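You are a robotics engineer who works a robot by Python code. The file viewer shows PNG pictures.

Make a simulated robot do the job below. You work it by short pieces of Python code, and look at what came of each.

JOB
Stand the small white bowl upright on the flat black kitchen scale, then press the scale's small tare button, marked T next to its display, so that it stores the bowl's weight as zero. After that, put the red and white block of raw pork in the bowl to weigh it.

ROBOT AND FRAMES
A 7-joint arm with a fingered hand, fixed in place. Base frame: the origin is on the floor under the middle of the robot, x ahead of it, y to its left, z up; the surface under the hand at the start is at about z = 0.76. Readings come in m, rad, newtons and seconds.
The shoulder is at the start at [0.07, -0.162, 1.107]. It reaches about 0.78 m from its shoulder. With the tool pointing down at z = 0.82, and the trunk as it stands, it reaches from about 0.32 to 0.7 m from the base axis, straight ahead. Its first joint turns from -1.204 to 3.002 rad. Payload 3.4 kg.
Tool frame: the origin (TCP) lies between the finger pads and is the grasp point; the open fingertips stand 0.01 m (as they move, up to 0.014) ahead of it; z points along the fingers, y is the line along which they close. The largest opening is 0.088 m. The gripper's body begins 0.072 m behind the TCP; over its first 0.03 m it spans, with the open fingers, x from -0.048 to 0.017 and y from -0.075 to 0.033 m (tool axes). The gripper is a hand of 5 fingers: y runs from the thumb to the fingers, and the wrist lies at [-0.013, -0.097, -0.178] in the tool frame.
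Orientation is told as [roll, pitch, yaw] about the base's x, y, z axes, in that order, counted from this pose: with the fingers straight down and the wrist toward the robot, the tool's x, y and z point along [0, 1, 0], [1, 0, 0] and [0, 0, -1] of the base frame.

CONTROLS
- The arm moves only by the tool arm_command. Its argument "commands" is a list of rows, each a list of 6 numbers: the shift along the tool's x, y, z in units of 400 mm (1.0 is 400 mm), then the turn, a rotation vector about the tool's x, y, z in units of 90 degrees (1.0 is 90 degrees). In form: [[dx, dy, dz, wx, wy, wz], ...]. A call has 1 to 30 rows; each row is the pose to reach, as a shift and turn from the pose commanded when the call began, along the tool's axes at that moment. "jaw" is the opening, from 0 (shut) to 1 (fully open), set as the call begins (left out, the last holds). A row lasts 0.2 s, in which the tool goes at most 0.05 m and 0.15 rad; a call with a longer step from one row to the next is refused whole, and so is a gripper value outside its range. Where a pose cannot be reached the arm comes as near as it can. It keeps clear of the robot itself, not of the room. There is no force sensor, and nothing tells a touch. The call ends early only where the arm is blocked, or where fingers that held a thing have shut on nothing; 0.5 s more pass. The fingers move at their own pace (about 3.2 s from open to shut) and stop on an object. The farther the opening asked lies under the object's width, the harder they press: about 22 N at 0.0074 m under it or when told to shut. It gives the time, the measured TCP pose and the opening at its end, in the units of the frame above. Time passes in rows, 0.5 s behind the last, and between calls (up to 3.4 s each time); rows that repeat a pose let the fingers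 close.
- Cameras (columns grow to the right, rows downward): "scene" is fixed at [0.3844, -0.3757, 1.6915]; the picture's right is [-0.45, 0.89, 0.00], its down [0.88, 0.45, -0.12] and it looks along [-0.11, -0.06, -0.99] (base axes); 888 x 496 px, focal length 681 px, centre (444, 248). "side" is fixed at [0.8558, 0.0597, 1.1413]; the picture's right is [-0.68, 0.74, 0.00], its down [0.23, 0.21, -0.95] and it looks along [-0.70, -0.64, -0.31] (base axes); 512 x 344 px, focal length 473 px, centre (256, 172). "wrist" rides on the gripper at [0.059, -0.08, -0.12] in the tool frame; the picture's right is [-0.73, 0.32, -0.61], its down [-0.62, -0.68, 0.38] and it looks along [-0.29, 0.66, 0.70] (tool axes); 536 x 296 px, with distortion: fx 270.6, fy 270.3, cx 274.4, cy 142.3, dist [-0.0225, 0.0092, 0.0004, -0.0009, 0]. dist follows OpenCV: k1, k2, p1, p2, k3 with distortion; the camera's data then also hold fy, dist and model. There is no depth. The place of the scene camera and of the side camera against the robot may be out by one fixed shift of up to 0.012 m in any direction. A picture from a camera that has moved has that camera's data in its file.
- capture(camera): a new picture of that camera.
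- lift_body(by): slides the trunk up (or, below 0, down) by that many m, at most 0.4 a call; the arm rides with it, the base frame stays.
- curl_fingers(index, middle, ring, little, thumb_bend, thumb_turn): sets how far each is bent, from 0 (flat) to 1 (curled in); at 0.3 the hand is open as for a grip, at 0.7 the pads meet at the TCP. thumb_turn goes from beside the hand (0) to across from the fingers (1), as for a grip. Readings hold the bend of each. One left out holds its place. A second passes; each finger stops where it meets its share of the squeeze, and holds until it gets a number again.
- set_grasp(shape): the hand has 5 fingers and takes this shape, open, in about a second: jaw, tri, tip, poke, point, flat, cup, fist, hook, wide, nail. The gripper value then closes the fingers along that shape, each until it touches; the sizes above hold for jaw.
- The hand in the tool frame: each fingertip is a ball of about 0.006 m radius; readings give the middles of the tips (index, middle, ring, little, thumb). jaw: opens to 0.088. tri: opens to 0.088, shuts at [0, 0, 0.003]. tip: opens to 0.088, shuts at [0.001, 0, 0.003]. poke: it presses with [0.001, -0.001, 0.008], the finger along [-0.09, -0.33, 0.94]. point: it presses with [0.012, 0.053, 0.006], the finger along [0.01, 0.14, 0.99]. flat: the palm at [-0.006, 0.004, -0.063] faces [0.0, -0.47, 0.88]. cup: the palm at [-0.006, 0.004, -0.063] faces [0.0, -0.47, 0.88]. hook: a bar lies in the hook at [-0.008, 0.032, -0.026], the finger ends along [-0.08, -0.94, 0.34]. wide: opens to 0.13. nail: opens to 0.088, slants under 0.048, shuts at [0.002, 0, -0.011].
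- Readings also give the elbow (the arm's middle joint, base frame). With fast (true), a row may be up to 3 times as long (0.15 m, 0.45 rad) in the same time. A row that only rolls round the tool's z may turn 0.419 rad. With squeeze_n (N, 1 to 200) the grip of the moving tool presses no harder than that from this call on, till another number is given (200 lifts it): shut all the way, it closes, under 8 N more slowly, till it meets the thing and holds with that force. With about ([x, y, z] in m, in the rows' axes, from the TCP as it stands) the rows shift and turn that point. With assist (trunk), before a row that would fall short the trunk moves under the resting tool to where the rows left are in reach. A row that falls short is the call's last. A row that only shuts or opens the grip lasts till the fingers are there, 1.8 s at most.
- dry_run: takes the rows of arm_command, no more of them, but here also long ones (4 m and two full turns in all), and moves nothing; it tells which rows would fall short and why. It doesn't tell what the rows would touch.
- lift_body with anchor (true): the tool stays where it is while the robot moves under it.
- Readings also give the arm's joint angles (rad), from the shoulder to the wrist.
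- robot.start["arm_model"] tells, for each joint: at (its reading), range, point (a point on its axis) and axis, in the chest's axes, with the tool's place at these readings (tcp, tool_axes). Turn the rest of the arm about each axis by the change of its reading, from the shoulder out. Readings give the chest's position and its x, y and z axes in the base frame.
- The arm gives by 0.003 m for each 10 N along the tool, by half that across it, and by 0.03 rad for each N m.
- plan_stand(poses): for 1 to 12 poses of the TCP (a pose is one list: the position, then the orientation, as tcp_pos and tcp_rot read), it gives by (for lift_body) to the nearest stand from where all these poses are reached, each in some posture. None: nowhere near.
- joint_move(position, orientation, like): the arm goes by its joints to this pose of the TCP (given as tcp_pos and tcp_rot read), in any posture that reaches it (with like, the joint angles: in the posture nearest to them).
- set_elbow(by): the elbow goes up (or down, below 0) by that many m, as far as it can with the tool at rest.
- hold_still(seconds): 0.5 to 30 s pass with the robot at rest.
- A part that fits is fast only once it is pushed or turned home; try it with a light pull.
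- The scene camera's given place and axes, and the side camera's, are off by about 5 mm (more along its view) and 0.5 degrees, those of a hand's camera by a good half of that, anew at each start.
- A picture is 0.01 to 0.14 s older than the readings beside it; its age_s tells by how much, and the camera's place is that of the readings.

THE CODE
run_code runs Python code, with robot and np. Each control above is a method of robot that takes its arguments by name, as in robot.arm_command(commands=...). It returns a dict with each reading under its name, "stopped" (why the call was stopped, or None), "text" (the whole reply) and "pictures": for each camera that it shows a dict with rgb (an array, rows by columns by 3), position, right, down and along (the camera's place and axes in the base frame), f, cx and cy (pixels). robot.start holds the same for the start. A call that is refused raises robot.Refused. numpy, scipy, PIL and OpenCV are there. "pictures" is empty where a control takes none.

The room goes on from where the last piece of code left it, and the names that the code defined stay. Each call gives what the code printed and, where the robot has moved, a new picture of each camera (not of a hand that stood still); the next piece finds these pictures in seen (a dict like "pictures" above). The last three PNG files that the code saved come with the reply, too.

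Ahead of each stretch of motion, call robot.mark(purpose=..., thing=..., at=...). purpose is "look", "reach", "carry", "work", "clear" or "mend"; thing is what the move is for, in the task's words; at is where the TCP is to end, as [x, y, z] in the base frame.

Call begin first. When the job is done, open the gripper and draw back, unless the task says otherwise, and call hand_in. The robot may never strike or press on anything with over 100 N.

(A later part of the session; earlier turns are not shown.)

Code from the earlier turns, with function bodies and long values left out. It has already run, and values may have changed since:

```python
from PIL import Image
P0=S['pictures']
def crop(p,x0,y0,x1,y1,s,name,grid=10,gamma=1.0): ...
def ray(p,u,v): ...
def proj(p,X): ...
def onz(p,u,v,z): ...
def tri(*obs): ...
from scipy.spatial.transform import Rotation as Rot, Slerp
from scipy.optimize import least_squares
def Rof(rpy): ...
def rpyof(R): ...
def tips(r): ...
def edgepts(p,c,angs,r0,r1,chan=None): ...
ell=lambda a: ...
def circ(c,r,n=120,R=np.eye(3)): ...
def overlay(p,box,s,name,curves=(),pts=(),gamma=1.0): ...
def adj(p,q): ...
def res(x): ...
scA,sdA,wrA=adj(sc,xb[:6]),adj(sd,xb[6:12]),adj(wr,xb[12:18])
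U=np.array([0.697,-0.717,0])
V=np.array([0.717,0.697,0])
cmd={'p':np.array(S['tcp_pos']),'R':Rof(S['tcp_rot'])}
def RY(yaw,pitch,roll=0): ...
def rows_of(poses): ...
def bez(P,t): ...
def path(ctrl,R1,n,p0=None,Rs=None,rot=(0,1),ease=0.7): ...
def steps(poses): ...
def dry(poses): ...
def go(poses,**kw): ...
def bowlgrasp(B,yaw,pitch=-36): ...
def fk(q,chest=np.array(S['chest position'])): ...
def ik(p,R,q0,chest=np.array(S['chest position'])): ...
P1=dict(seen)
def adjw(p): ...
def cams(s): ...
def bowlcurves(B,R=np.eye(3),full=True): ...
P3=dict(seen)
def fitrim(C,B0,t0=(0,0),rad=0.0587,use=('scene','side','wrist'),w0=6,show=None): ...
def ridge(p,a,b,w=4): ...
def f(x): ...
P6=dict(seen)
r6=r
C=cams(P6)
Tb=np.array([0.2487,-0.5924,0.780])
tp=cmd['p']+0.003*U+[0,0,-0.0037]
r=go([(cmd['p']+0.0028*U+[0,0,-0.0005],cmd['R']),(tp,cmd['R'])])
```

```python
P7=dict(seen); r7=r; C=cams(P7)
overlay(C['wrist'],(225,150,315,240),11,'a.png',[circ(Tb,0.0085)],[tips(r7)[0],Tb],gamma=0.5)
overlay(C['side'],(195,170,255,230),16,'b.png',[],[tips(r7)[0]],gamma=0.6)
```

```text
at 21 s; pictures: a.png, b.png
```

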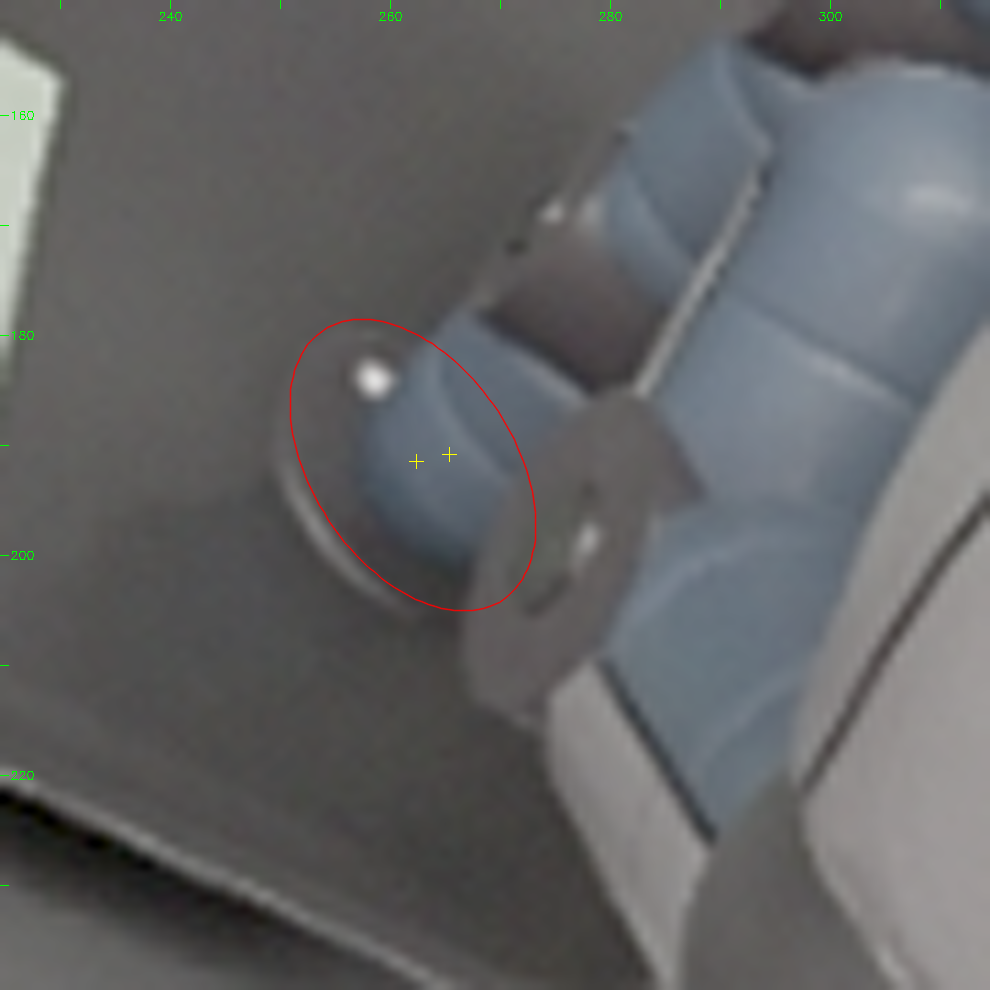

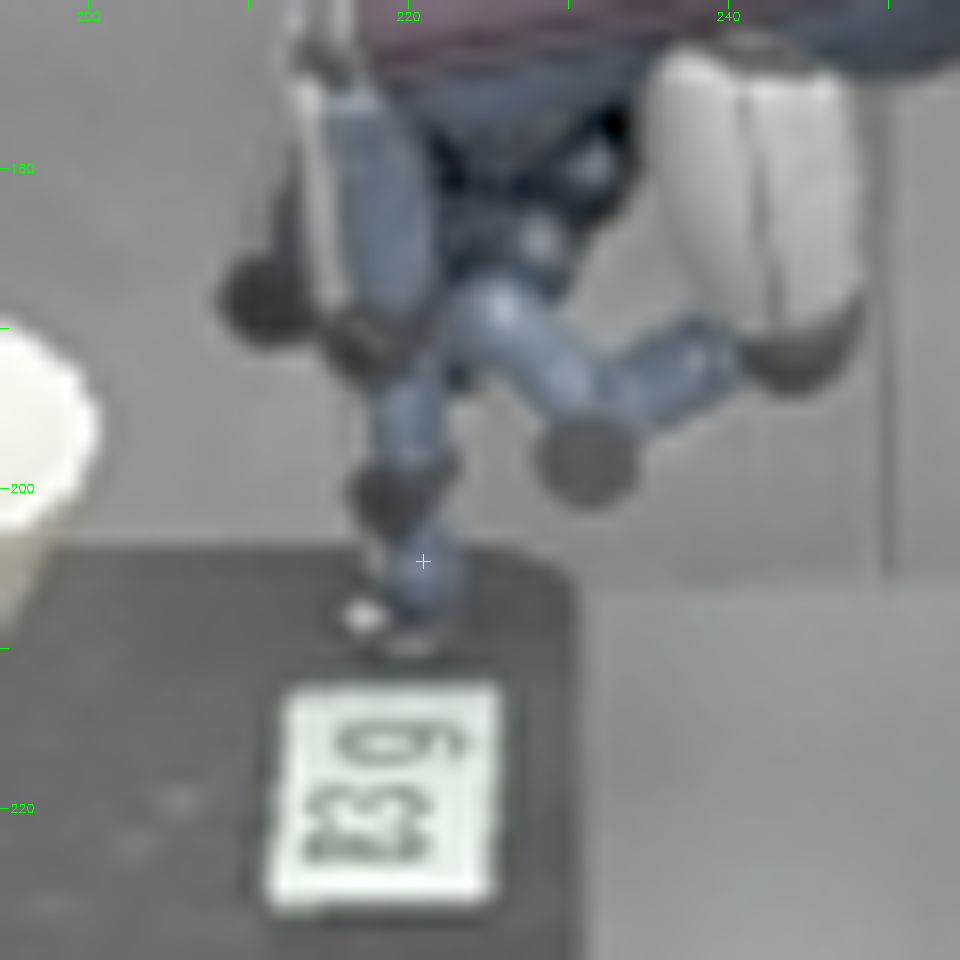

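```python
pressed=cmd['p'].copy()
up=cmd['p']+[0,0.002,0.035]
robot.mark(purpose='clear',thing="scale's tare button",at=up.tolist())
r=go(path([cmd['p']+[0,0,0.02],up],cmd['R'],4))
```

```text
t: 22.1
tcp_pos: [0.2465, -0.5878, 0.8181]
tcp_rot: [-0.006, -0.262, -0.956]
finger_gap: 0.0
shape: poke
bend: [0.71, 0.93, 0.95, 0.96, 1.0, 1.0]
fingertips: [[0.0021, 0.0005, 0.0033], [-0.0068, -0.0029, -0.0396], [-0.0217, -0.0056, -0.0461], [-0.0315, -0.0071, -0.0514], [0.005, -0.0031, -0.0353]]
joint angles: [-0.525, 0.518, 1.021, 2.002, 0.431, -1.154, 0.419]
elbow: [-0.0445, -0.3322, 0.8824]
joints allow a turn about the tool's z of: [0.349, -2.269]
trunk travel left (down, up): [-0.593, 0.347]
chest position: [-0.0006, -0.0023, 1.1073]
chest axes: [[1.0, 0.0, 0.0007], [0.0, 1.0, 0.0023], [-0.0007, -0.0023, 1.0]]
stopped None err [-0.0002  0.0015  0.0013] [-0.0035  0.0046  0.0024]
at 22 s; pictures: scene, wrist, side
```

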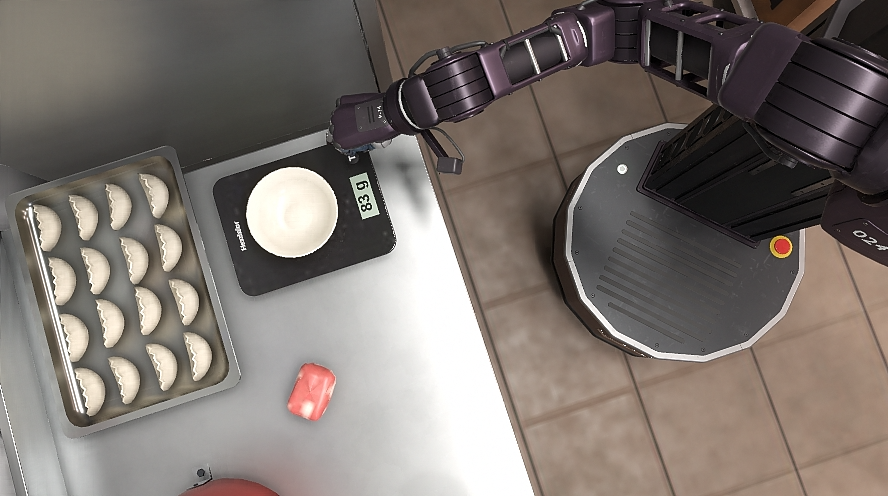

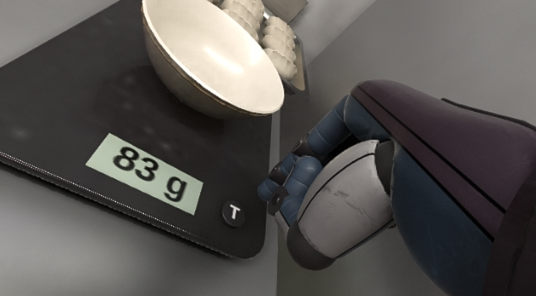

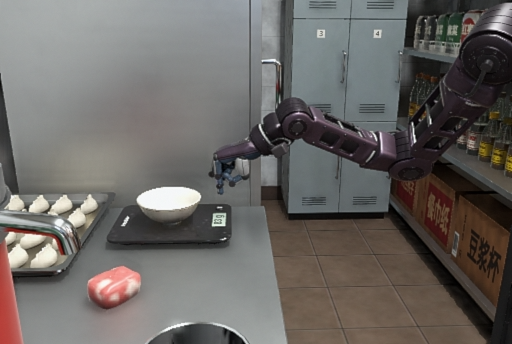

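```python
P8=dict(seen)
r=robot.hold_still(seconds=1.5); print(r['text'])
p=robot.capture(camera='wrist')['pictures']['wrist']
crop(p,70,110,300,260,5,'a.png',gamma=0.6)
```

```text
t: 23.6
tcp_pos: [0.2464, -0.5879, 0.8179]
tcp_rot: [-0.006, -0.26, -0.956]
finger_gap: 0.0
shape: poke
bend: [0.71, 0.93, 0.95, 0.96, 1.0, 1.0]
fingertips: [[0.0021, 0.0005, 0.0033], [-0.0068, -0.0029, -0.0396], [-0.0217, -0.0056, -0.0461], [-0.0315, -0.0071, -0.0514], [0.005, -0.0031, -0.0353]]
joint angles: [-0.525, 0.518, 1.019, 2.002, 0.431, -1.154, 0.419]
elbow: [-0.0445, -0.3322, 0.8824]
trunk travel left (down, up): [-0.593, 0.347]
chest position: [-0.0007, -0.0024, 1.1073]
chest axes: [[1.0, 0.0, 0.0007], [0.0, 1.0, 0.0023], [-0.0007, -0.0023, 1.0]]
at 24 s; pictures: scene, wrist, side, a.png
```

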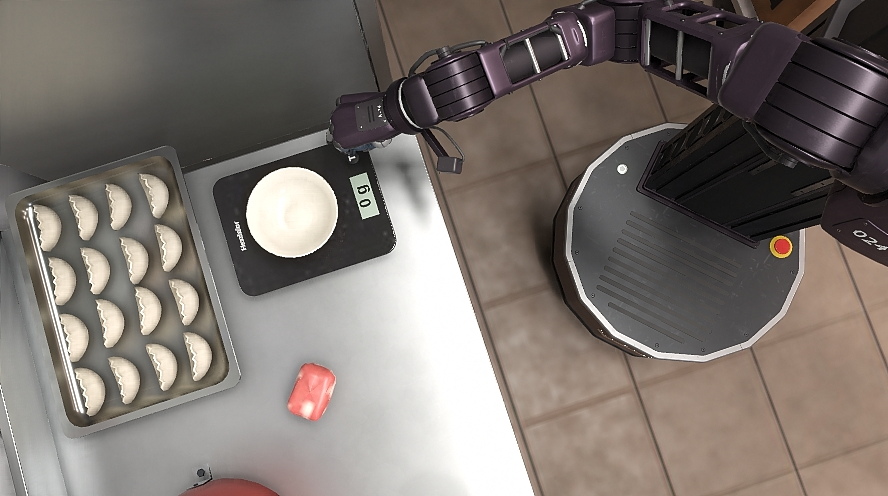

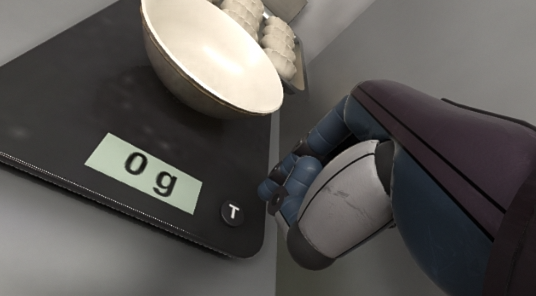

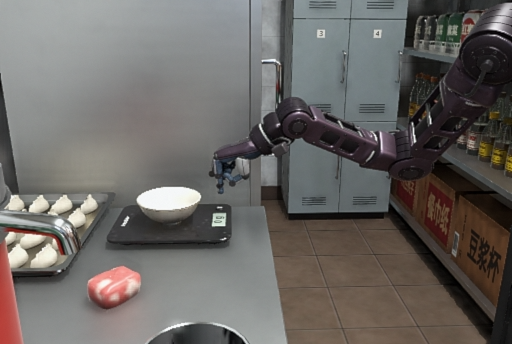

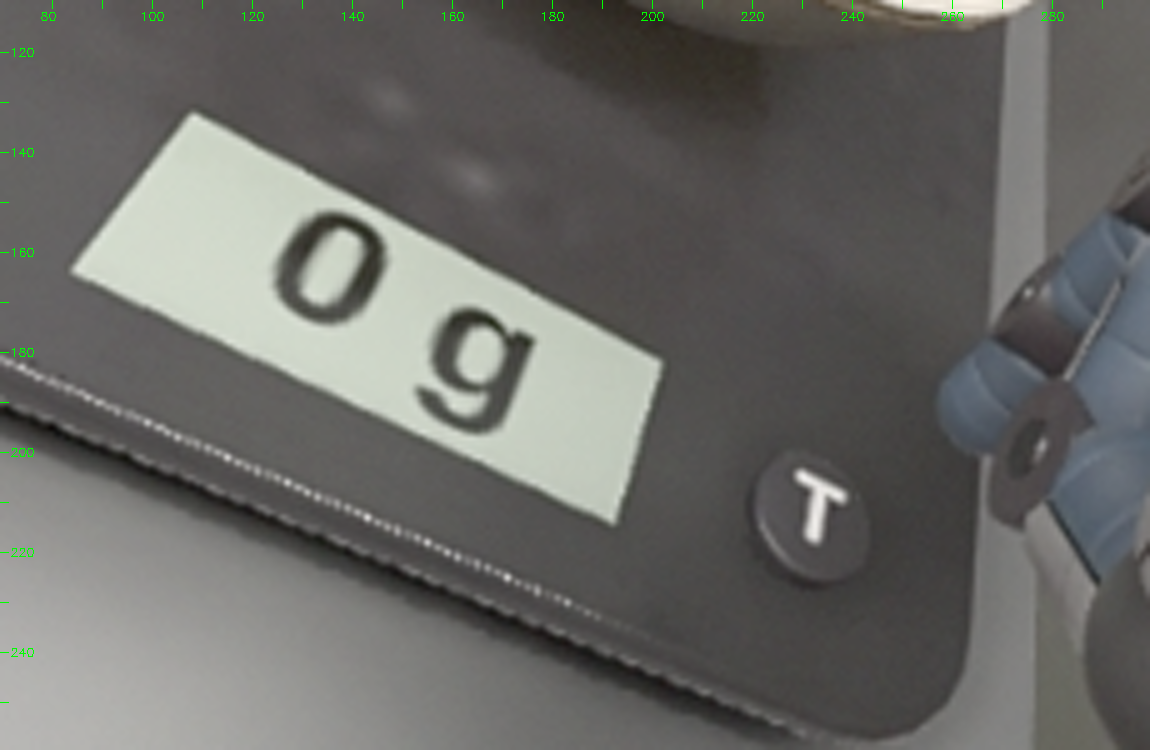

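```python
C0=cams(P0);C1=cams(P1);C3=cams(P3)
print('switch',tri((C0['wrist'],282,2),(C1['wrist'],239,47),(C3['wrist'],234,46)))
print('switchbox low',tri((C0['wrist'],272,41),(C1['wrist'],231,88),(C3['wrist'],226,87)))
print('pot base',onz(C0['wrist'],163,23,0.76),onz(C1['wrist'],135,57,0.76))
print('red base',[onz(C0['wrist'],*e,0.765) for e in[(262,55),(275,88),(300,110)]])
print('spout ray',[ (lambda o,d:o+d*t)(*ray(sdA,78,248)) for t in(0.3,0.4,0.5)])
sil={'scene':[(304,363.5),(312,362.3),(322,365),(331,369.5),(335.3,377),(334.5,386),(330,400),(323,413),(316,420),(305,417.5),(292,413),(286.8,405),(290,394),(295,382),(299,371)],
'side':[(87.5,281),(96,275),(108,270),(121,265.5),(131,269.5),(139,274),(140.5,281),(139,291),(128,299.5),(117,305),(107,308.5),(98,306),(89,299),(87,290)],
'wrist':[(269,123.3),(262,128),(255.5,137),(252,147),(253,158),(259,165),(268,169.5),(279,166.5),(283.5,157),(288,142)]}
def sq(x):
    a,b=np.meshgrid(np.linspace(-np.pi,np.pi,73),np.linspace(-np.pi/2,np.pi/2,37))
    d=np.stack([np.cos(a)*np.cos(b),np.sin(a)*np.cos(b),np.sin(b)],-1).reshape(-1,3)
    d/=(np.sum(abs(d)**x[7],1)**(1/x[7]))[:,None]
    return x[:3]+(d*x[3:6])@Rot.from_euler('z',x[6]).as_matrix().T
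from scipy.spatial import ConvexHull
def f(x):
    Q=sq(x);r=[]
    for k,E in sil.items():
        H=ConvexHull(proj(C0[k],Q)).equations; r+=list((np.array(E)@H[:,:2].T+H[:,2]).max(1))
    return np.array(r)
o=least_squares(f,[0.551,-0.492,0.777,0.034,0.024,0.017,0.1,4],x_scale=[.001]*6+[.03,.3],diff_step=1e-3); PK=o.x; print('pork',PK,np.degrees(PK[6]),np.std(o.fun))
Image.fromarray(P1['wrist']['rgb'][:160,60:420]).resize((1440,640),Image.LANCZOS).save('a.png')
```

```text
switch (array([ 0.7617, -0.3553,  0.8612]), [0.0009332659449788785, 0.0014680878267135484, 0.0009989061947567996])
switchbox low (array([ 0.7549, -0.3914,  0.7929]), [0.00171378342739327, 0.0026855494750132004, 0.0021567669670867432])
pot base [ 0.6198 -0.2398  0.76  ] [ 0.6229 -0.2412  0.76  ]
red base [array([ 0.7374, -0.3932,  0.765 ]), array([ 0.6876, -0.4516,  0.765 ]), array([ 0.691 , -0.5205,  0.765 ])]
spout ray [array([ 0.7385, -0.1876,  1.0146]), array([ 0.7006, -0.2694,  0.9714]), array([ 0.6627, -0.3512,  0.9282])]
pork [ 0.5515 -0.492   0.7755  0.0345  0.025   0.0182  0.1202  4.6342] 6.886634055736091 0.5239015064812617
at 24 s; pictures: a.png
```

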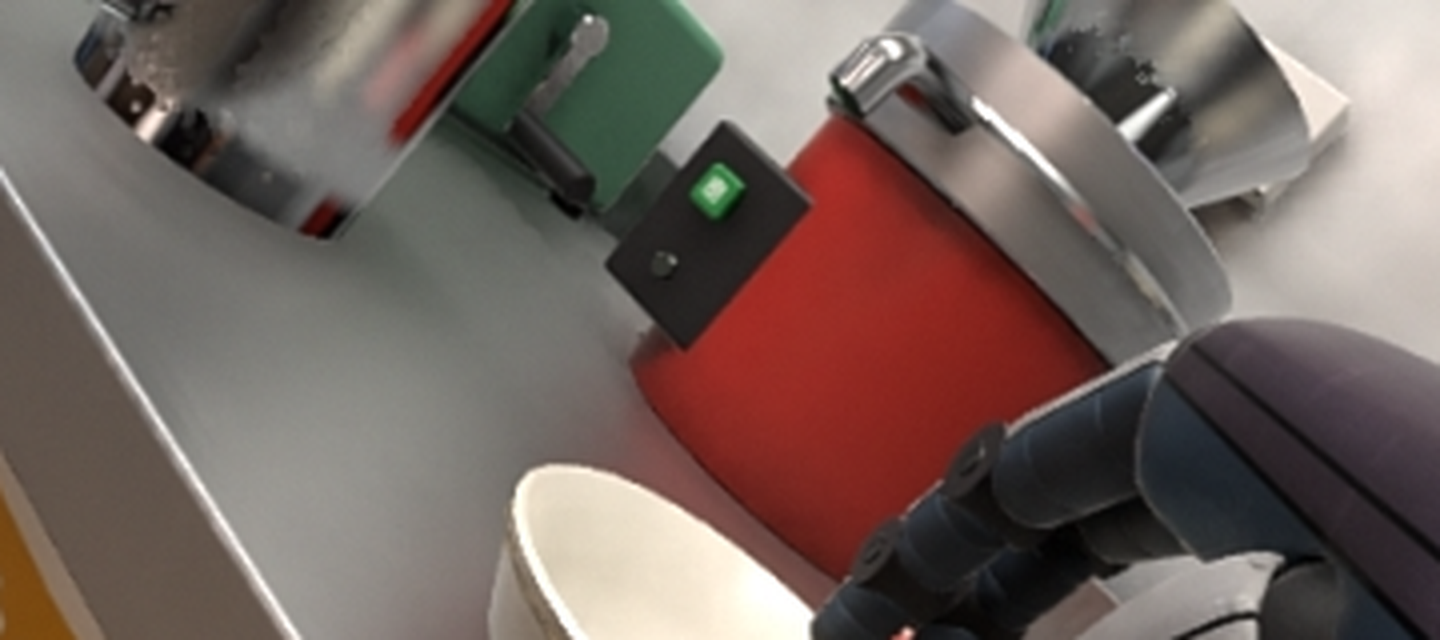

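```python
print('spout',tri((C1['wrist'],270,25),(sdA,72,253),(C3['wrist'],265,22)))
PKc=np.array([0.5515,-0.492,0.778]); BW=np.array([0.3545,-0.6172,0.825])
for pitch in (0,-8):
    Rq=RY(-83,pitch); gq=PKc+[0,0,0.001]-0.003*Rq[:,2]; hq=gq-0.06*Rq[:,2]
    Rd=RY(-70,pitch); gd=BW+[0,0,-0.015]
    ps=path([cmd['p']+[0,0.03,0.08],hq+[-0.06,0.01,0.07],hq],Rq,12)+[(gq,Rq)]+path([gq+[0,0,0.12],gd+[0,0,0.11],gd],Rd,12,gq,Rq)
    rr=dry(ps)
    q=np.array(r['joint angles'])
    for i,(p,R) in enumerate(ps):
        q,e=ik(p,R,q)
        if i%3==0: print(i,p,q.round(2),round(e,3),fk(q)[2][3],fk(q)[2][5])
```

```text
spout (array([ 0.6665, -0.3574,  0.9224]), [0.0005667603214164291, 0.00042198524217027276, 0.000987459578422487])
(np.float64(0.06000000000000005), 0.06178253471588955)
would fall short: row 6, 7, 12, 13, 14, 15 (row 6: joint 1, 6 at its end (1 is at the shoulder); short by 0.011 m and 0.017 rad; another posture of the arm reaches the last pose; with assist the robot looks for a place from which the rows are in reach)
fingertips at the last pose, as now bent (base frame): [[0.356, -0.616, 0.808], [0.347, -0.616, 0.851], [0.333, -0.618, 0.857], [0.322, -0.621, 0.863], [0.358, -0.612, 0.846]]
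0 [ 0.2489 -0.5839  0.8294] [-0.51  0.54  1.02  2.02  0.43 -1.22  0.45] 0.0 [-0.0411 -0.3411  0.8789] [ 0.1611 -0.4766  0.9776]
3 [ 0.312  -0.5487  0.8743] [-0.77  1.01  0.86  2.1   0.47 -1.41  1.17] 0.001 [-0.0188 -0.4345  0.989 ] [ 0.2404 -0.4411  1.0307]
6 [ 0.4241 -0.5117  0.8861] [-1.15  1.67  0.93  1.82  0.8  -1.41  1.76] 0.0 [ 0.1258 -0.4662  1.1132] [ 0.3746 -0.4075  1.0531]
9 [ 0.5222 -0.492   0.8638] [-1.15  2.22  0.55  1.32  1.29 -1.11  1.91] 0.001 [ 0.2613 -0.3977  1.1655] [ 0.4914 -0.3943  1.039 ]
12 [ 0.5515 -0.492   0.782 ] [-1.15  2.54 -0.    1.3   1.67 -0.64  2.08] 0.494 [ 0.3138 -0.3358  1.184 ] [ 0.4859 -0.3911  0.9936]
15 [ 0.5345 -0.5028  0.837 ] [-1.15  2.54  0.    1.17  1.83 -0.7   1.84] 0.036 [ 0.3136 -0.3361  1.1839] [ 0.5029 -0.4086  1.0169]
18 [ 0.4586 -0.551   0.8815] [-0.82  2.41 -0.25  1.45  1.65 -0.57  1.83] 0.0 [ 0.2536 -0.3724  1.2393] [ 0.4238 -0.4598  1.0594]
21 [ 0.3759 -0.6036  0.8617] [-0.64  2.25 -0.51  1.56  1.31 -0.39  1.93] 0.0 [ 0.1998 -0.4095  1.2387] [ 0.3347 -0.5151  1.0396]
24 [ 0.3545 -0.6172  0.81  ] [-0.7   2.07 -0.43  1.51  1.03 -0.42  2.03] 0.0 [ 0.1768 -0.4384  1.1949] [ 0.3096 -0.5305  0.9879]
(np.float64(0.05999999999999995), 0.056228694129375166)
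would fall short: row 6, 7, 8, 9, 12, 13, 14, 15 (row 6: joint 1, 6 at its end (1 is at the shoulder); short by 0.031 m and 0.052 rad; another posture of the arm reaches the last pose; with assist the robot looks for a place from which the rows are in reach)
fingertips at the last pose, as now bent (base frame): [[0.356, -0.616, 0.808], [0.345, -0.611, 0.851], [0.33, -0.612, 0.856], [0.319, -0.614, 0.862], [0.356, -0.607, 0.846]]
0 [ 0.2489 -0.5838  0.8295] [-0.51  0.53  1.02  2.03  0.42 -1.21  0.45] 0.0 [-0.0414 -0.3402  0.8783] [ 0.1608 -0.4757  0.9769]
3 [ 0.3116 -0.5465  0.8741] [-0.77  1.    0.84  2.12  0.41 -1.41  1.19] 0.001 [-0.0214 -0.4322  0.9855] [ 0.2382 -0.4331  1.0254]
6 [ 0.423  -0.506   0.8858] [-0.86  1.74  0.54  1.89  0.74 -1.41  1.91] 0.002 [ 0.1353 -0.4633  1.1313] [ 0.3707 -0.3883  1.0424]
9 [ 0.5211 -0.4836  0.8633] [-1.15  2.26  0.52  1.41  1.15 -1.18  2.09] 0.001 [ 0.269  -0.3905  1.1683] [ 0.4872 -0.3651  1.0244]
12 [ 0.5514 -0.4916  0.782 ] [-1.15  2.57  0.01  1.37  1.45 -0.73  2.3 ] 0.536 [ 0.3179 -0.3291  1.1858] [ 0.4821 -0.3717  0.9854]
15 [ 0.5344 -0.5025  0.837 ] [-1.15  2.57  0.01  1.26  1.56 -0.76  2.12] 0.05 [ 0.3179 -0.329   1.1858] [ 0.4979 -0.385   1.003 ]
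18 [ 0.4586 -0.5508  0.8814] [-0.83  2.42 -0.23  1.55  1.3  -0.66  2.18] 0.0 [ 0.257  -0.3689  1.2401] [ 0.4183 -0.4364  1.0441]
21 [ 0.376  -0.6035  0.8617] [-0.6   2.2  -0.47  1.66  0.88 -0.58  2.29] 0.0 [ 0.1875 -0.4181  1.2338] [ 0.3275 -0.4923  1.0244]
24 [ 0.3545 -0.6172  0.81  ] [-0.66  2.02 -0.42  1.61  0.66 -0.61  2.33] 0.0 [ 0.1652 -0.4447  1.188 ] [ 0.3014 -0.5081  0.9727]
at 24 s; pictures: scene, wrist, side
```

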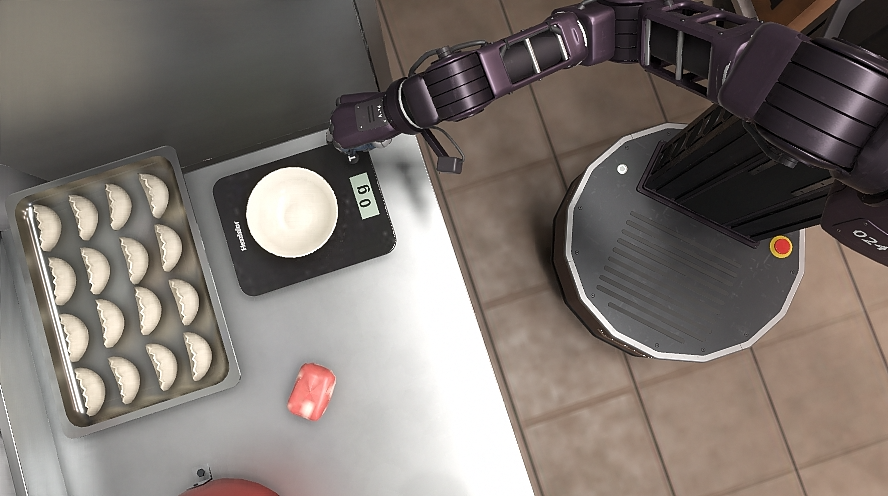

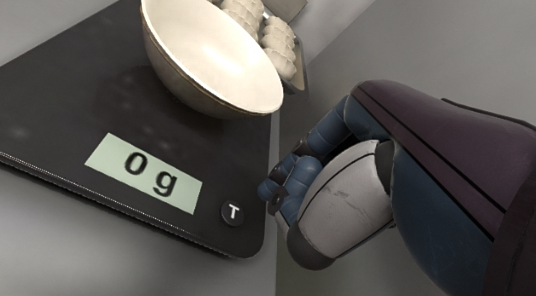

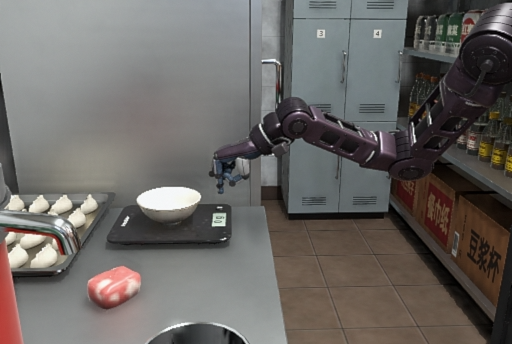

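```python
def leanR(yaw,pitch,lean): return RY(yaw,pitch)@Rot.from_euler('y',lean,degrees=True).as_matrix()
def bump(ps,axis,deg):
    n=len(ps); return [(p,Rot.from_rotvec(np.array(axis)*np.radians(deg)*np.sin(np.pi*(i+1)/n)**1.5 if i<n-1 else np.zeros(3)).as_matrix()@R) for i,(p,R) in enumerate(ps)]
cands={}
for lean,pitch,bd in ((12,-4,15),(15,0,18),(8,-5,18)):
    Rq=leanR(-82,pitch,lean); gq=PKc+[0,0,0.002]-0.003*Rq[:,2]; hq=gq-0.05*Rq[:,2]
    Rd=Rot.from_euler('z',35,degrees=True).as_matrix()@Rq; gd=BW+[0,0,-0.014]
    p1=bump(path([cmd['p']+[0,0.04,0.065],hq+[-0.07,0.02,0.05],hq],Rq,12),-V,bd)
    ps=p1+path([gq],Rq,3,hq,Rq)+path([gq+[0,0,0.10],gd+[0,0,0.10],gd],Rd,12,gq,Rq,rot=(0.08,0.7))
    print(lean,pitch,bd,Rq[:,2]); rr=dry(ps); cands[lean]=(p1,gq,Rq)
    q=np.array(r['joint angles'])
    for i,(p,R) in enumerate(ps):
        q,e=ik(p,R,q)
        if i%3==2: print(i,p,q.round(2),round(e,3),fk(q)[2][3])
```

```text
12 -4 15 [ 0.2154 -0.0386 -0.9758]
(np.float64(0.038153066861315706), 0.11004423440507122)
every row is in reach
fingertips at the last pose, as now bent (base frame): [[0.356, -0.615, 0.81], [0.339, -0.622, 0.85], [0.326, -0.63, 0.853], [0.317, -0.638, 0.856], [0.349, -0.614, 0.847]]
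2 [ 0.2809 -0.5551  0.8529] [-0.39  0.45  0.95  2.17  0.23 -1.23  0.56] 0.0 [-0.0183 -0.3174  0.8529]
5 [ 0.3786 -0.5133  0.8676] [-0.04  0.41  0.64  2.14 -0.14 -1.37  0.74] 0.0 [ 0.0819 -0.2996  0.8288]
8 [ 0.4825 -0.4888  0.8557] [ 0.46  0.21  0.56  1.78 -0.46 -1.41  0.66] 0.0 [ 0.2229 -0.2399  0.8483]
11 [ 0.5401 -0.49    0.8317] [ 0.71  0.22  0.55  1.37 -0.57 -1.4   0.76] 0.0 [ 0.2819 -0.2437  0.8957]
14 [ 0.5509 -0.4919  0.7829] [ 0.68  0.22  0.56  1.21 -0.58 -1.25  0.86] 0.0 [ 0.2766 -0.2444  0.8908]
17 [ 0.5312 -0.5044  0.833 ] [ 0.67  0.27  0.58  1.4  -0.45 -1.39  0.64] 0.0 [ 0.2713 -0.2584  0.8917]
20 [ 0.4571 -0.5517  0.8713] [ 0.97  0.17  1.21  1.6  -0.45 -1.41 -0.37] 0.001 [ 0.323  -0.2408  0.9463]
23 [ 0.3773 -0.6026  0.8579] [ 1.33  0.39  1.69  1.54 -0.61 -1.41 -1.13] 0.0 [ 0.3359 -0.3037  1.0362]
26 [ 0.3545 -0.6172  0.811 ] [ 1.22  0.45  1.8   1.45 -0.53 -1.37 -1.19] 0.0 [ 0.3171 -0.3215  1.0103]
15 0 18 [ 0.2563  0.036  -0.9659]
(np.float64(0.037795987784011255), 0.11004423440507126)
every row is in reach
fingertips at the last pose, as now bent (base frame): [[0.356, -0.614, 0.81], [0.34, -0.626, 0.849], [0.327, -0.634, 0.851], [0.317, -0.641, 0.854], [0.349, -0.617, 0.848]]
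2 [ 0.2806 -0.5557  0.8528] [-0.39  0.43  0.96  2.17  0.24 -1.2   0.56] 0.0 [-0.0197 -0.312   0.8502]
5 [ 0.3777 -0.5153  0.8673] [-0.04  0.37  0.68  2.14 -0.11 -1.31  0.73] 0.0 [ 0.079  -0.2898  0.824 ]
8 [ 0.4809 -0.4923  0.8551] [ 0.43  0.24  0.57  1.8  -0.36 -1.41  0.7 ] 0.001 [ 0.214  -0.2497  0.8464]
11 [ 0.5379 -0.4939  0.8312] [ 0.73  0.22  0.63  1.37 -0.52 -1.41  0.72] 0.0 [ 0.2848 -0.2454  0.8995]
14 [ 0.5507 -0.4921  0.7829] [ 0.7   0.21  0.63  1.22 -0.53 -1.26  0.81] 0.0 [ 0.2798 -0.244   0.8937]
17 [ 0.5311 -0.5046  0.833 ] [ 0.7   0.26  0.65  1.39 -0.4  -1.41  0.6 ] 0.0 [ 0.2768 -0.2585  0.897 ]
20 [ 0.457  -0.5518  0.8712] [ 1.11  0.18  1.34  1.55 -0.55 -1.41 -0.46] 0.001 [ 0.34   -0.2449  0.9798]
23 [ 0.3773 -0.6027  0.8579] [ 1.39  0.44  1.73  1.46 -0.73 -1.41 -1.1 ] 0.0 [ 0.3319 -0.3182  1.0545]
26 [ 0.3545 -0.6172  0.811 ] [ 1.29  0.51  1.84  1.38 -0.65 -1.37 -1.17] 0.0 [ 0.3129 -0.3368  1.028 ]
8 -5 18 [ 0.1498 -0.0661 -0.9865]
(np.float64(0.03855383474247918), 0.11004423440507133)
every row is in reach
fingertips at the last pose, as now bent (base frame): [[0.356, -0.615, 0.81], [0.341, -0.62, 0.851], [0.328, -0.628, 0.854], [0.318, -0.635, 0.859], [0.35, -0.612, 0.847]]
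2 [ 0.2816 -0.5548  0.853 ] [-0.39  0.43  0.94  2.18  0.2  -1.21  0.56] 0.0 [-0.0177 -0.311   0.8489]
5 [ 0.3803 -0.5126  0.8679] [-0.02  0.36  0.63  2.14 -0.22 -1.32  0.72] 0.0 [ 0.0865 -0.2854  0.8224]
8 [ 0.4853 -0.4875  0.8562] [ 0.45  0.22  0.51  1.77 -0.51 -1.41  0.7 ] 0.0 [ 0.2222 -0.2417  0.8485]
11 [ 0.5436 -0.4885  0.8323] [ 0.75  0.21  0.54  1.3  -0.66 -1.41  0.76] 0.0 [ 0.2913 -0.2404  0.9044]
14 [ 0.5511 -0.4918  0.783 ] [ 0.72  0.22  0.55  1.15 -0.66 -1.27  0.86] 0.0 [ 0.2846 -0.2427  0.8981]
17 [ 0.5314 -0.5044  0.833 ] [ 0.7   0.25  0.57  1.36 -0.53 -1.39  0.62] 0.0 [ 0.2787 -0.2542  0.897 ]
20 [ 0.4572 -0.5517  0.8713] [ 0.9   0.18  1.11  1.6  -0.45 -1.41 -0.3 ] 0.001 [ 0.3123 -0.242   0.931 ]
23 [ 0.3774 -0.6026  0.858 ] [ 1.24  0.34  1.61  1.58 -0.55 -1.41 -1.08] 0.0 [ 0.3352 -0.2911  1.0129]
26 [ 0.3545 -0.6172  0.811 ] [ 1.14  0.4   1.72  1.5  -0.45 -1.36 -1.14] 0.0 [ 0.3166 -0.3069  0.9882]
at 24 s; pictures: scene, wrist, side
```

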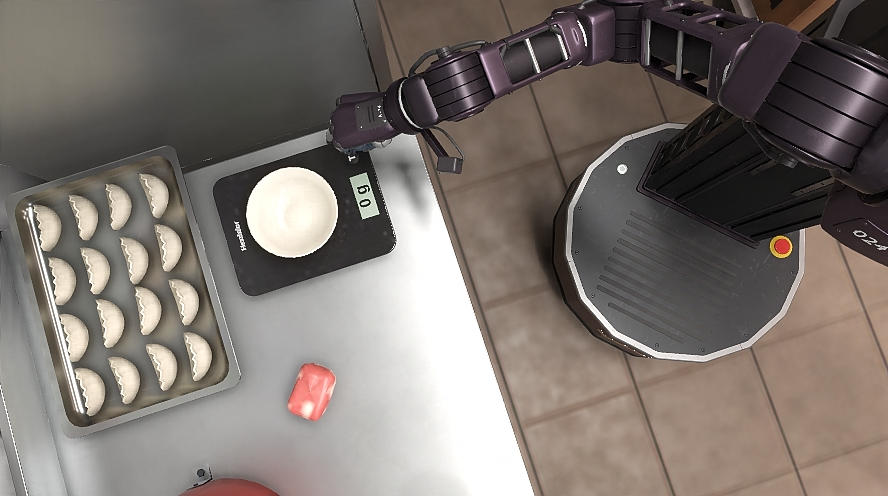

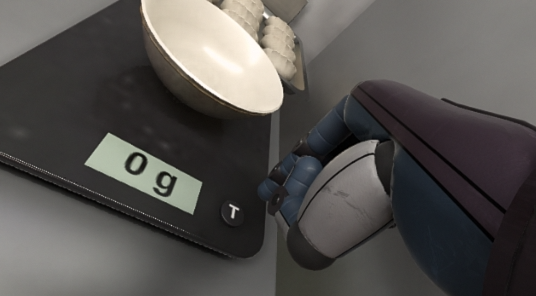

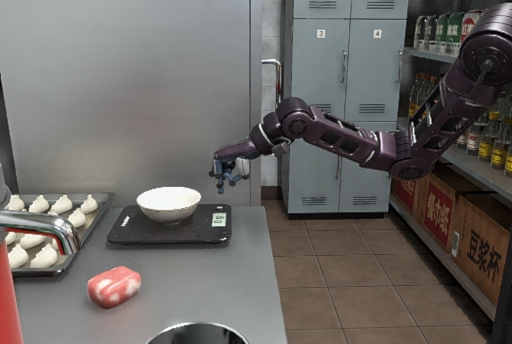

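```python
Rq=leanR(-83,-5,14); gq=PKc+[0,0,0.002]-0.003*Rq[:,2]; hq=gq-0.05*Rq[:,2]
p1=bump(path([cmd['p']+[0,0.04,0.065],hq+[-0.07,0.02,0.05],hq],Rq,12),-V,15)
rr=dry(p1+path([gq],Rq,3,hq,Rq))
if 'every row is in reach' in rr['text']:
    robot.mark(purpose='reach',thing='block of raw pork',at=gq.tolist())
    r=go(p1)
    r=robot.set_grasp(shape='tri'); print(r['text'])
```

```text
(np.float64(0.03799542267117324), 0.08127734122627733)
every row is in reach
fingertips at the last pose, as now bent (base frame): [[0.553, -0.49, 0.781], [0.533, -0.486, 0.821], [0.518, -0.485, 0.823], [0.506, -0.485, 0.826], [0.546, -0.485, 0.819]]
t: 26.5
tcp_pos: [0.5395, -0.4887, 0.8309]
tcp_rot: [0.243, -0.088, -1.449]
finger_gap: 0.0
shape: poke
bend: [0.71, 0.93, 0.95, 0.96, 1.0, 1.0]
fingertips: [[0.0021, 0.0005, 0.0033], [-0.0068, -0.0029, -0.0396], [-0.0217, -0.0056, -0.0461], [-0.0315, -0.0071, -0.0514], [0.005, -0.0031, -0.0353]]
joint angles: [0.675, 0.206, 0.546, 1.417, -0.571, -1.395, 0.796]
elbow: [0.2738, -0.2417, 0.8858]
joints allow a turn about the tool's z of: [1.047, -2.269]
trunk travel left (down, up): [-0.593, 0.347]
chest position: [0.0018, -0.0016, 1.1061]
chest axes: [[1.0, 0.0, -0.0008], [0.0, 1.0, 0.0019], [0.0008, -0.0019, 1.0]]
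stopped None err [ 0.0013  0.0004 -0.0003] [-0.0009  0.0012 -0.0005]
t: 27.4
tcp_pos: [0.5394, -0.4884, 0.8311]
tcp_rot: [0.246, -0.087, -1.448]
finger_gap: 0.0828
shape: tri
bend: [0.32, 0.35, 0.95, 0.96, 0.14, 0.99]
fingertips: [[0.0056, 0.0466, 0.0037], [-0.0077, 0.0452, 0.0038], [-0.0217, -0.0056, -0.0461], [-0.0312, -0.0071, -0.0526], [-0.0004, -0.0474, 0.0028]]
joint angles: [0.675, 0.206, 0.548, 1.421, -0.567, -1.396, 0.796]
elbow: [0.2738, -0.2417, 0.8858]
trunk travel left (down, up): [-0.593, 0.347]
chest position: [0.0018, -0.0016, 1.1061]
chest axes: [[1.0, 0.0, -0.0008], [0.0, 1.0, 0.0019], [0.0008, -0.0019, 1.0]]
at 27 s; pictures: scene, wrist, side
```

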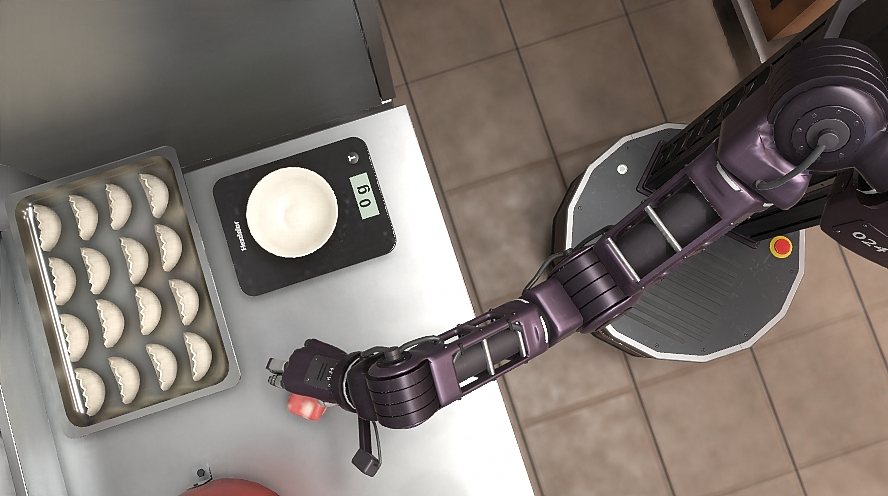

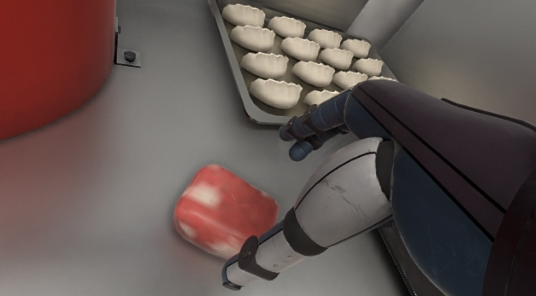

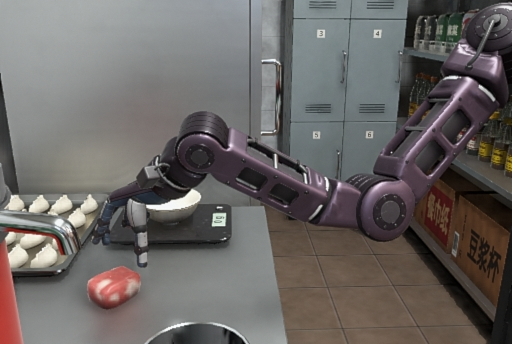

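```python
P9=dict(seen); r9=r; C=cams(P9)
def outline(p,x):
    Q=sq(x); h=ConvexHull(proj(p,Q)).vertices; return Q[np.r_[h,h[0]]]
overlay(C['wrist'],(160,110,330,296),5,'a.png',[outline(C['wrist'],PK)],tips(r9)[[0,1,4]],gamma=0.7)
overlay(C['side'],(70,170,190,320),7,'b.png',[outline(C['side'],PK)],tips(r9)[[0,1,4]],gamma=0.7)
```

```text
at 27 s; pictures: a.png, b.png
```

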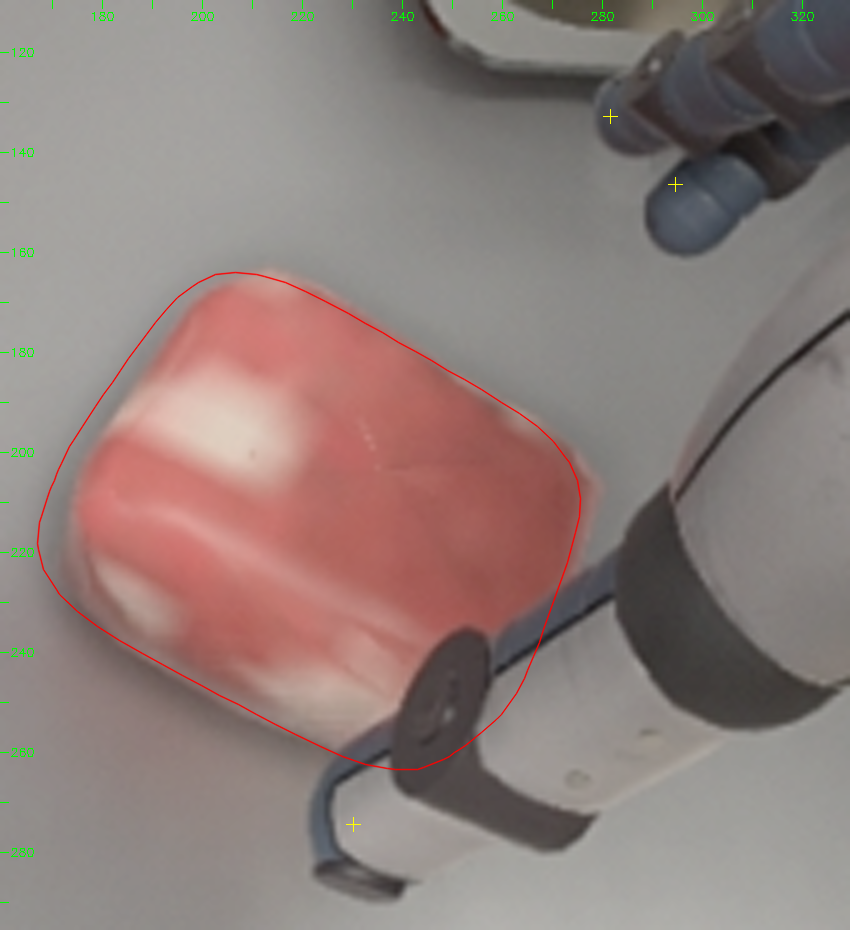

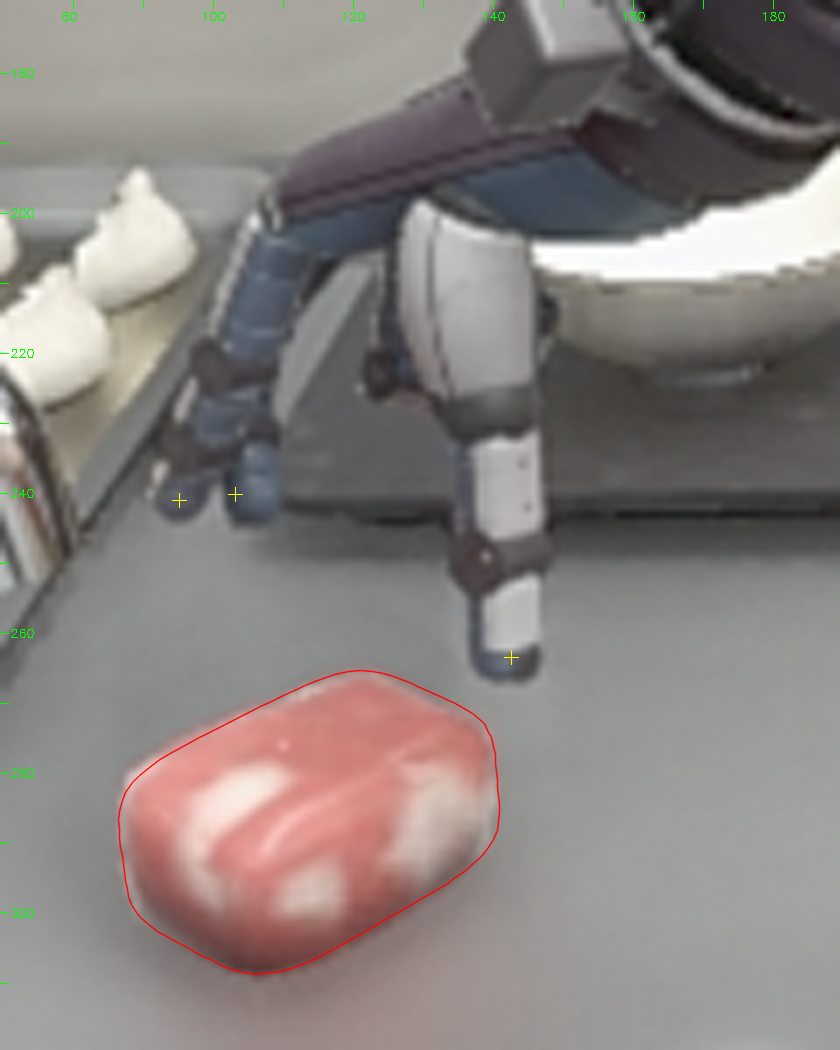

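```python
gq=gq+[-0.0027,-0.0005,-0.001]
robot.mark(purpose='reach',thing='block of raw pork',at=gq.tolist())
r=go(path([gq],Rq,4),jaw=0.8)
r=go([(gq,Rq)],jaw=0.0,squeeze_n=12)
print(tips(r))
```

```text
t: 29.6
tcp_pos: [0.5474, -0.49, 0.7829]
tcp_rot: [0.246, -0.087, -1.448]
finger_gap: 0.0741
shape: tri
bend: [0.36, 0.38, 0.95, 0.96, 0.38, 0.98]
fingertips: [[0.0066, 0.0404, 0.0052], [-0.0071, 0.0413, 0.0033], [-0.0217, -0.0056, -0.0461], [-0.0312, -0.0071, -0.0526], [0.0, -0.0421, 0.0029]]
joint angles: [0.644, 0.204, 0.559, 1.276, -0.576, -1.248, 0.885]
elbow: [0.2703, -0.2378, 0.8845]
joints allow a turn about the tool's z of: [0.873, -2.094]
trunk travel left (down, up): [-0.593, 0.347]
chest position: [0.0017, -0.0015, 1.1061]
chest axes: [[1.0, 0.0, -0.0008], [0.0, 1.0, 0.0018], [0.0008, -0.0018, 1.0]]
stopped None err [-0.0006  0.0023  0.001 ] [ 0.0005 -0.0016  0.0008]
t: 32.1
tcp_pos: [0.5475, -0.4901, 0.7828]
tcp_rot: [0.246, -0.086, -1.448]
finger_gap: 0.0392
shape: tri
bend: [0.52, 0.53, 0.99, 1.0, 0.52, 1.0]
fingertips: [[0.0067, 0.0259, 0.0032], [-0.0074, 0.0252, 0.0032], [-0.0213, -0.0061, -0.0511], [-0.0292, -0.0073, -0.0561], [0.0001, -0.0285, 0.0028]]
joint angles: [0.646, 0.204, 0.559, 1.276, -0.576, -1.248, 0.883]
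elbow: [0.2703, -0.2378, 0.8845]
joints allow a turn about the tool's z of: [0.873, -2.094]
trunk travel left (down, up): [-0.593, 0.347]
chest position: [0.0018, -0.0016, 1.1061]
chest axes: [[1.0, 0.0, -0.0008], [0.0, 1.0, 0.0019], [0.0008, -0.0019, 1.0]]
stopped None err [-0.0005  0.0022  0.0009] [ 0.0015 -0.0015  0.0008]
[[ 0.5579 -0.5149  0.7836]
 [ 0.5443 -0.5162  0.7801]
 [ 0.5134 -0.4843  0.8265]
 [ 0.5044 -0.484   0.8293]
 [ 0.5448 -0.4621  0.7777]]
at 32 s; pictures: scene, wrist, side
```

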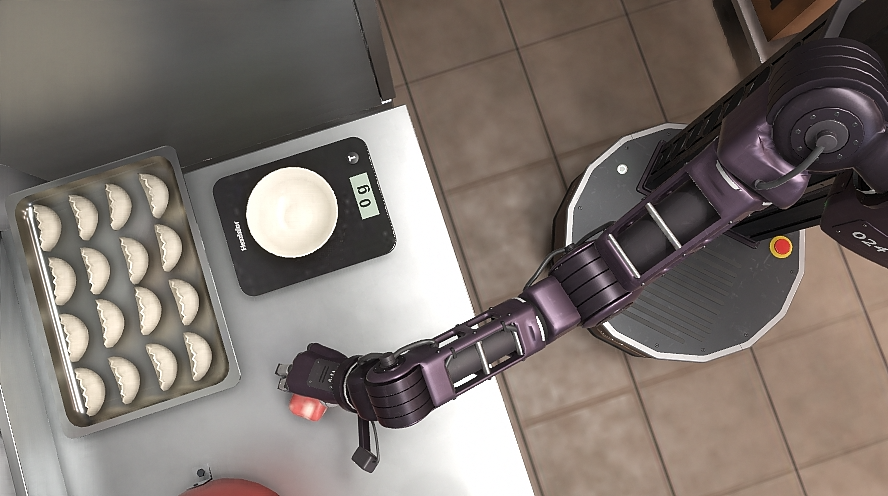

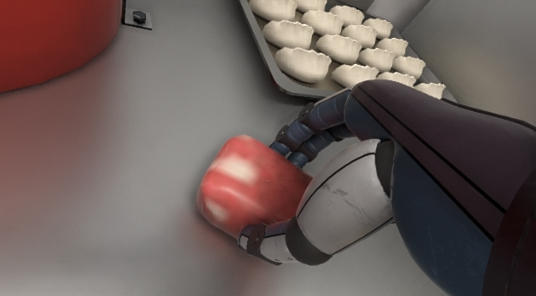

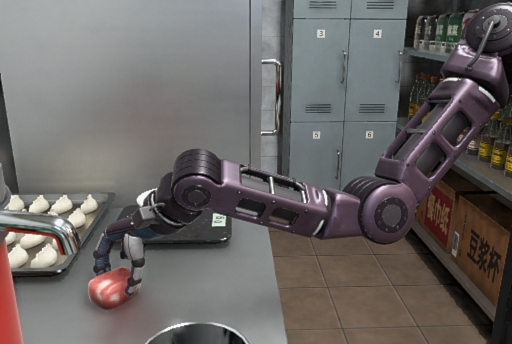

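```python
P10=dict(seen); r10=r
PKh=np.array([0.5497,-0.4902,0.777])
off=PKh-np.array(r10['tcp_pos'])
opts={}
for dy,bd in((0,8),(10,8),(20,8),(30,8)):
    Z=Rot.from_euler('z',dy,degrees=True).as_matrix(); Rd=Z@Rq
    gd=BW+[0,0,-0.02]-Z@off; hd=gd+[0,0,0.045]
    p2=bump(path([gq+[0,0,0.11],hd+[0.03,0.02,0.06],hd],Rd,13,rot=(0.1,1)),[0.5,0.866,0]*np.array(-1),bd)
    ps=p2+path([gd],Rd,3,hd,Rd); opts[dy]=(p2,gd,Rd)
    print(dy,gd); rr=dry(ps)
    q=np.array(r['joint angles'])
    for i,(p,R) in enumerate(ps):
        q,e=ik(p,R,q)
        if i%3==0: print(i,p,q.round(2),round(e,3),fk(q)[2][3])
```

```text
0 [ 0.3523 -0.6171  0.8108]
(np.float64(0.03058694007490177), 0.031162756314136522)
every row is in reach
fingertips at the last pose, as now bent (base frame): [[0.363, -0.641, 0.812], [0.349, -0.642, 0.81], [0.319, -0.61, 0.856], [0.308, -0.61, 0.859], [0.349, -0.589, 0.807]]
0 [ 0.5475 -0.4927  0.7922] [ 0.65  0.21  0.56  1.28 -0.57 -1.25  0.88] 0.0 [ 0.2699 -0.2408  0.8832]
3 [ 0.5228 -0.5083  0.8471] [ 0.61  0.23  0.59  1.52 -0.5  -1.34  0.77] 0.0 [ 0.2603 -0.2464  0.877 ]
6 [ 0.4554 -0.551   0.8841] [ 0.6   0.25  0.8   1.73 -0.4  -1.41  0.5 ] 0.0 [ 0.2522 -0.2579  0.8749]
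9 [ 0.3853 -0.5957  0.8821] [ 0.74  0.25  1.12  1.76 -0.42 -1.41  0.1 ] 0.0 [ 0.2759 -0.2632  0.8984]
12 [ 0.3523 -0.6171  0.8558] [ 0.72  0.3   1.22  1.69 -0.41 -1.41  0.01] 0.0 [ 0.2659 -0.2799  0.8975]
15 [ 0.3523 -0.6171  0.8108] [ 0.66  0.26  1.27  1.63 -0.36 -1.28  0.03] 0.0 [ 0.254  -0.2686  0.8812]
10 [ 0.3523 -0.6175  0.8108]
(np.float64(0.030604432177310476), 0.03423531776470915)
every row is in reach
fingertips at the last pose, as now bent (base frame): [[0.367, -0.639, 0.812], [0.354, -0.643, 0.81], [0.318, -0.617, 0.856], [0.308, -0.619, 0.859], [0.345, -0.59, 0.807]]
0 [ 0.5475 -0.4927  0.7922] [ 0.65  0.21  0.56  1.28 -0.57 -1.25  0.88] 0.0 [ 0.2699 -0.2408  0.8833]
3 [ 0.5228 -0.5084  0.8471] [ 0.61  0.23  0.59  1.53 -0.47 -1.34  0.74] 0.0 [ 0.258  -0.2484  0.8758]
6 [ 0.4554 -0.5512  0.8841] [ 0.58  0.27  0.82  1.74 -0.31 -1.41  0.42] 0.001 [ 0.2466 -0.2635  0.873 ]
9 [ 0.3853 -0.5961  0.8821] [ 0.84  0.24  1.24  1.75 -0.36 -1.41 -0.17] 0.0 [ 0.2932 -0.262   0.9165]
12 [ 0.3523 -0.6175  0.8558] [ 0.86  0.31  1.36  1.67 -0.37 -1.41 -0.33] 0.0 [ 0.2898 -0.2822  0.9245]
15 [ 0.3523 -0.6175  0.8108] [ 0.8   0.28  1.43  1.61 -0.31 -1.3  -0.34] 0.0 [ 0.279  -0.273   0.9067]
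20 [ 0.3524 -0.6179  0.8108]
(np.float64(0.030616474549500162), 0.044239145078435224)
every row is in reach
fingertips at the last pose, as now bent (base frame): [[0.371, -0.637, 0.812], [0.358, -0.642, 0.81], [0.319, -0.623, 0.856], [0.309, -0.627, 0.859], [0.34, -0.592, 0.807]]
0 [ 0.5475 -0.4927  0.7922] [ 0.65  0.21  0.56  1.28 -0.57 -1.25  0.88] 0.0 [ 0.2699 -0.2408  0.8833]
3 [ 0.5228 -0.5084  0.8471] [ 0.6   0.24  0.6   1.54 -0.44 -1.33  0.72] 0.0 [ 0.2557 -0.2506  0.8748]
6 [ 0.4555 -0.5514  0.8841] [ 0.57  0.28  0.84  1.74 -0.23 -1.41  0.33] 0.001 [ 0.2435 -0.2678  0.8726]
9 [ 0.3854 -0.5964  0.8821] [ 1.01  0.24  1.4   1.73 -0.38 -1.41 -0.51] 0.001 [ 0.3198 -0.2629  0.9539]
12 [ 0.3524 -0.6179  0.8558] [ 1.08  0.34  1.55  1.63 -0.44 -1.41 -0.73] 0.0 [ 0.3176 -0.2928  0.9747]
15 [ 0.3524 -0.6179  0.8108] [ 1.01  0.33  1.63  1.57 -0.36 -1.32 -0.75] 0.0 [ 0.3084 -0.2877  0.9541]
30 [ 0.3525 -0.6182  0.8108]
(np.float64(0.030622709491367014), 0.06038656289206646)
every row is in reach
fingertips at the last pose, as now bent (base frame): [[0.374, -0.633, 0.812], [0.363, -0.641, 0.81], [0.32, -0.629, 0.856], [0.312, -0.634, 0.859], [0.336, -0.595, 0.807]]
0 [ 0.5475 -0.4927  0.7922] [ 0.65  0.21  0.56  1.28 -0.57 -1.25  0.88] 0.0 [ 0.2699 -0.2408  0.8833]
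3 [ 0.5228 -0.5085  0.8471] [ 0.59  0.25  0.6   1.54 -0.41 -1.33  0.69] 0.0 [ 0.2534 -0.2529  0.8738]
6 [ 0.4555 -0.5516  0.8841] [ 0.59  0.28  0.89  1.74 -0.16 -1.41  0.2 ] 0.001 [ 0.246  -0.2682  0.8747]
9 [ 0.3855 -0.5967  0.8821] [ 1.21  0.28  1.57  1.69 -0.45 -1.41 -0.85] 0.001 [ 0.3402 -0.2734  1.0045]
12 [ 0.3525 -0.6182  0.8558] [ 1.3   0.43  1.71  1.56 -0.56 -1.41 -1.09] 0.0 [ 0.3277 -0.3149  1.0294]
15 [ 0.3525 -0.6182  0.8108] [ 1.21  0.43  1.81  1.5  -0.49 -1.34 -1.12] 0.0 [ 0.3199 -0.3144  1.0062]
at 32 s; pictures: scene, wrist, side
```

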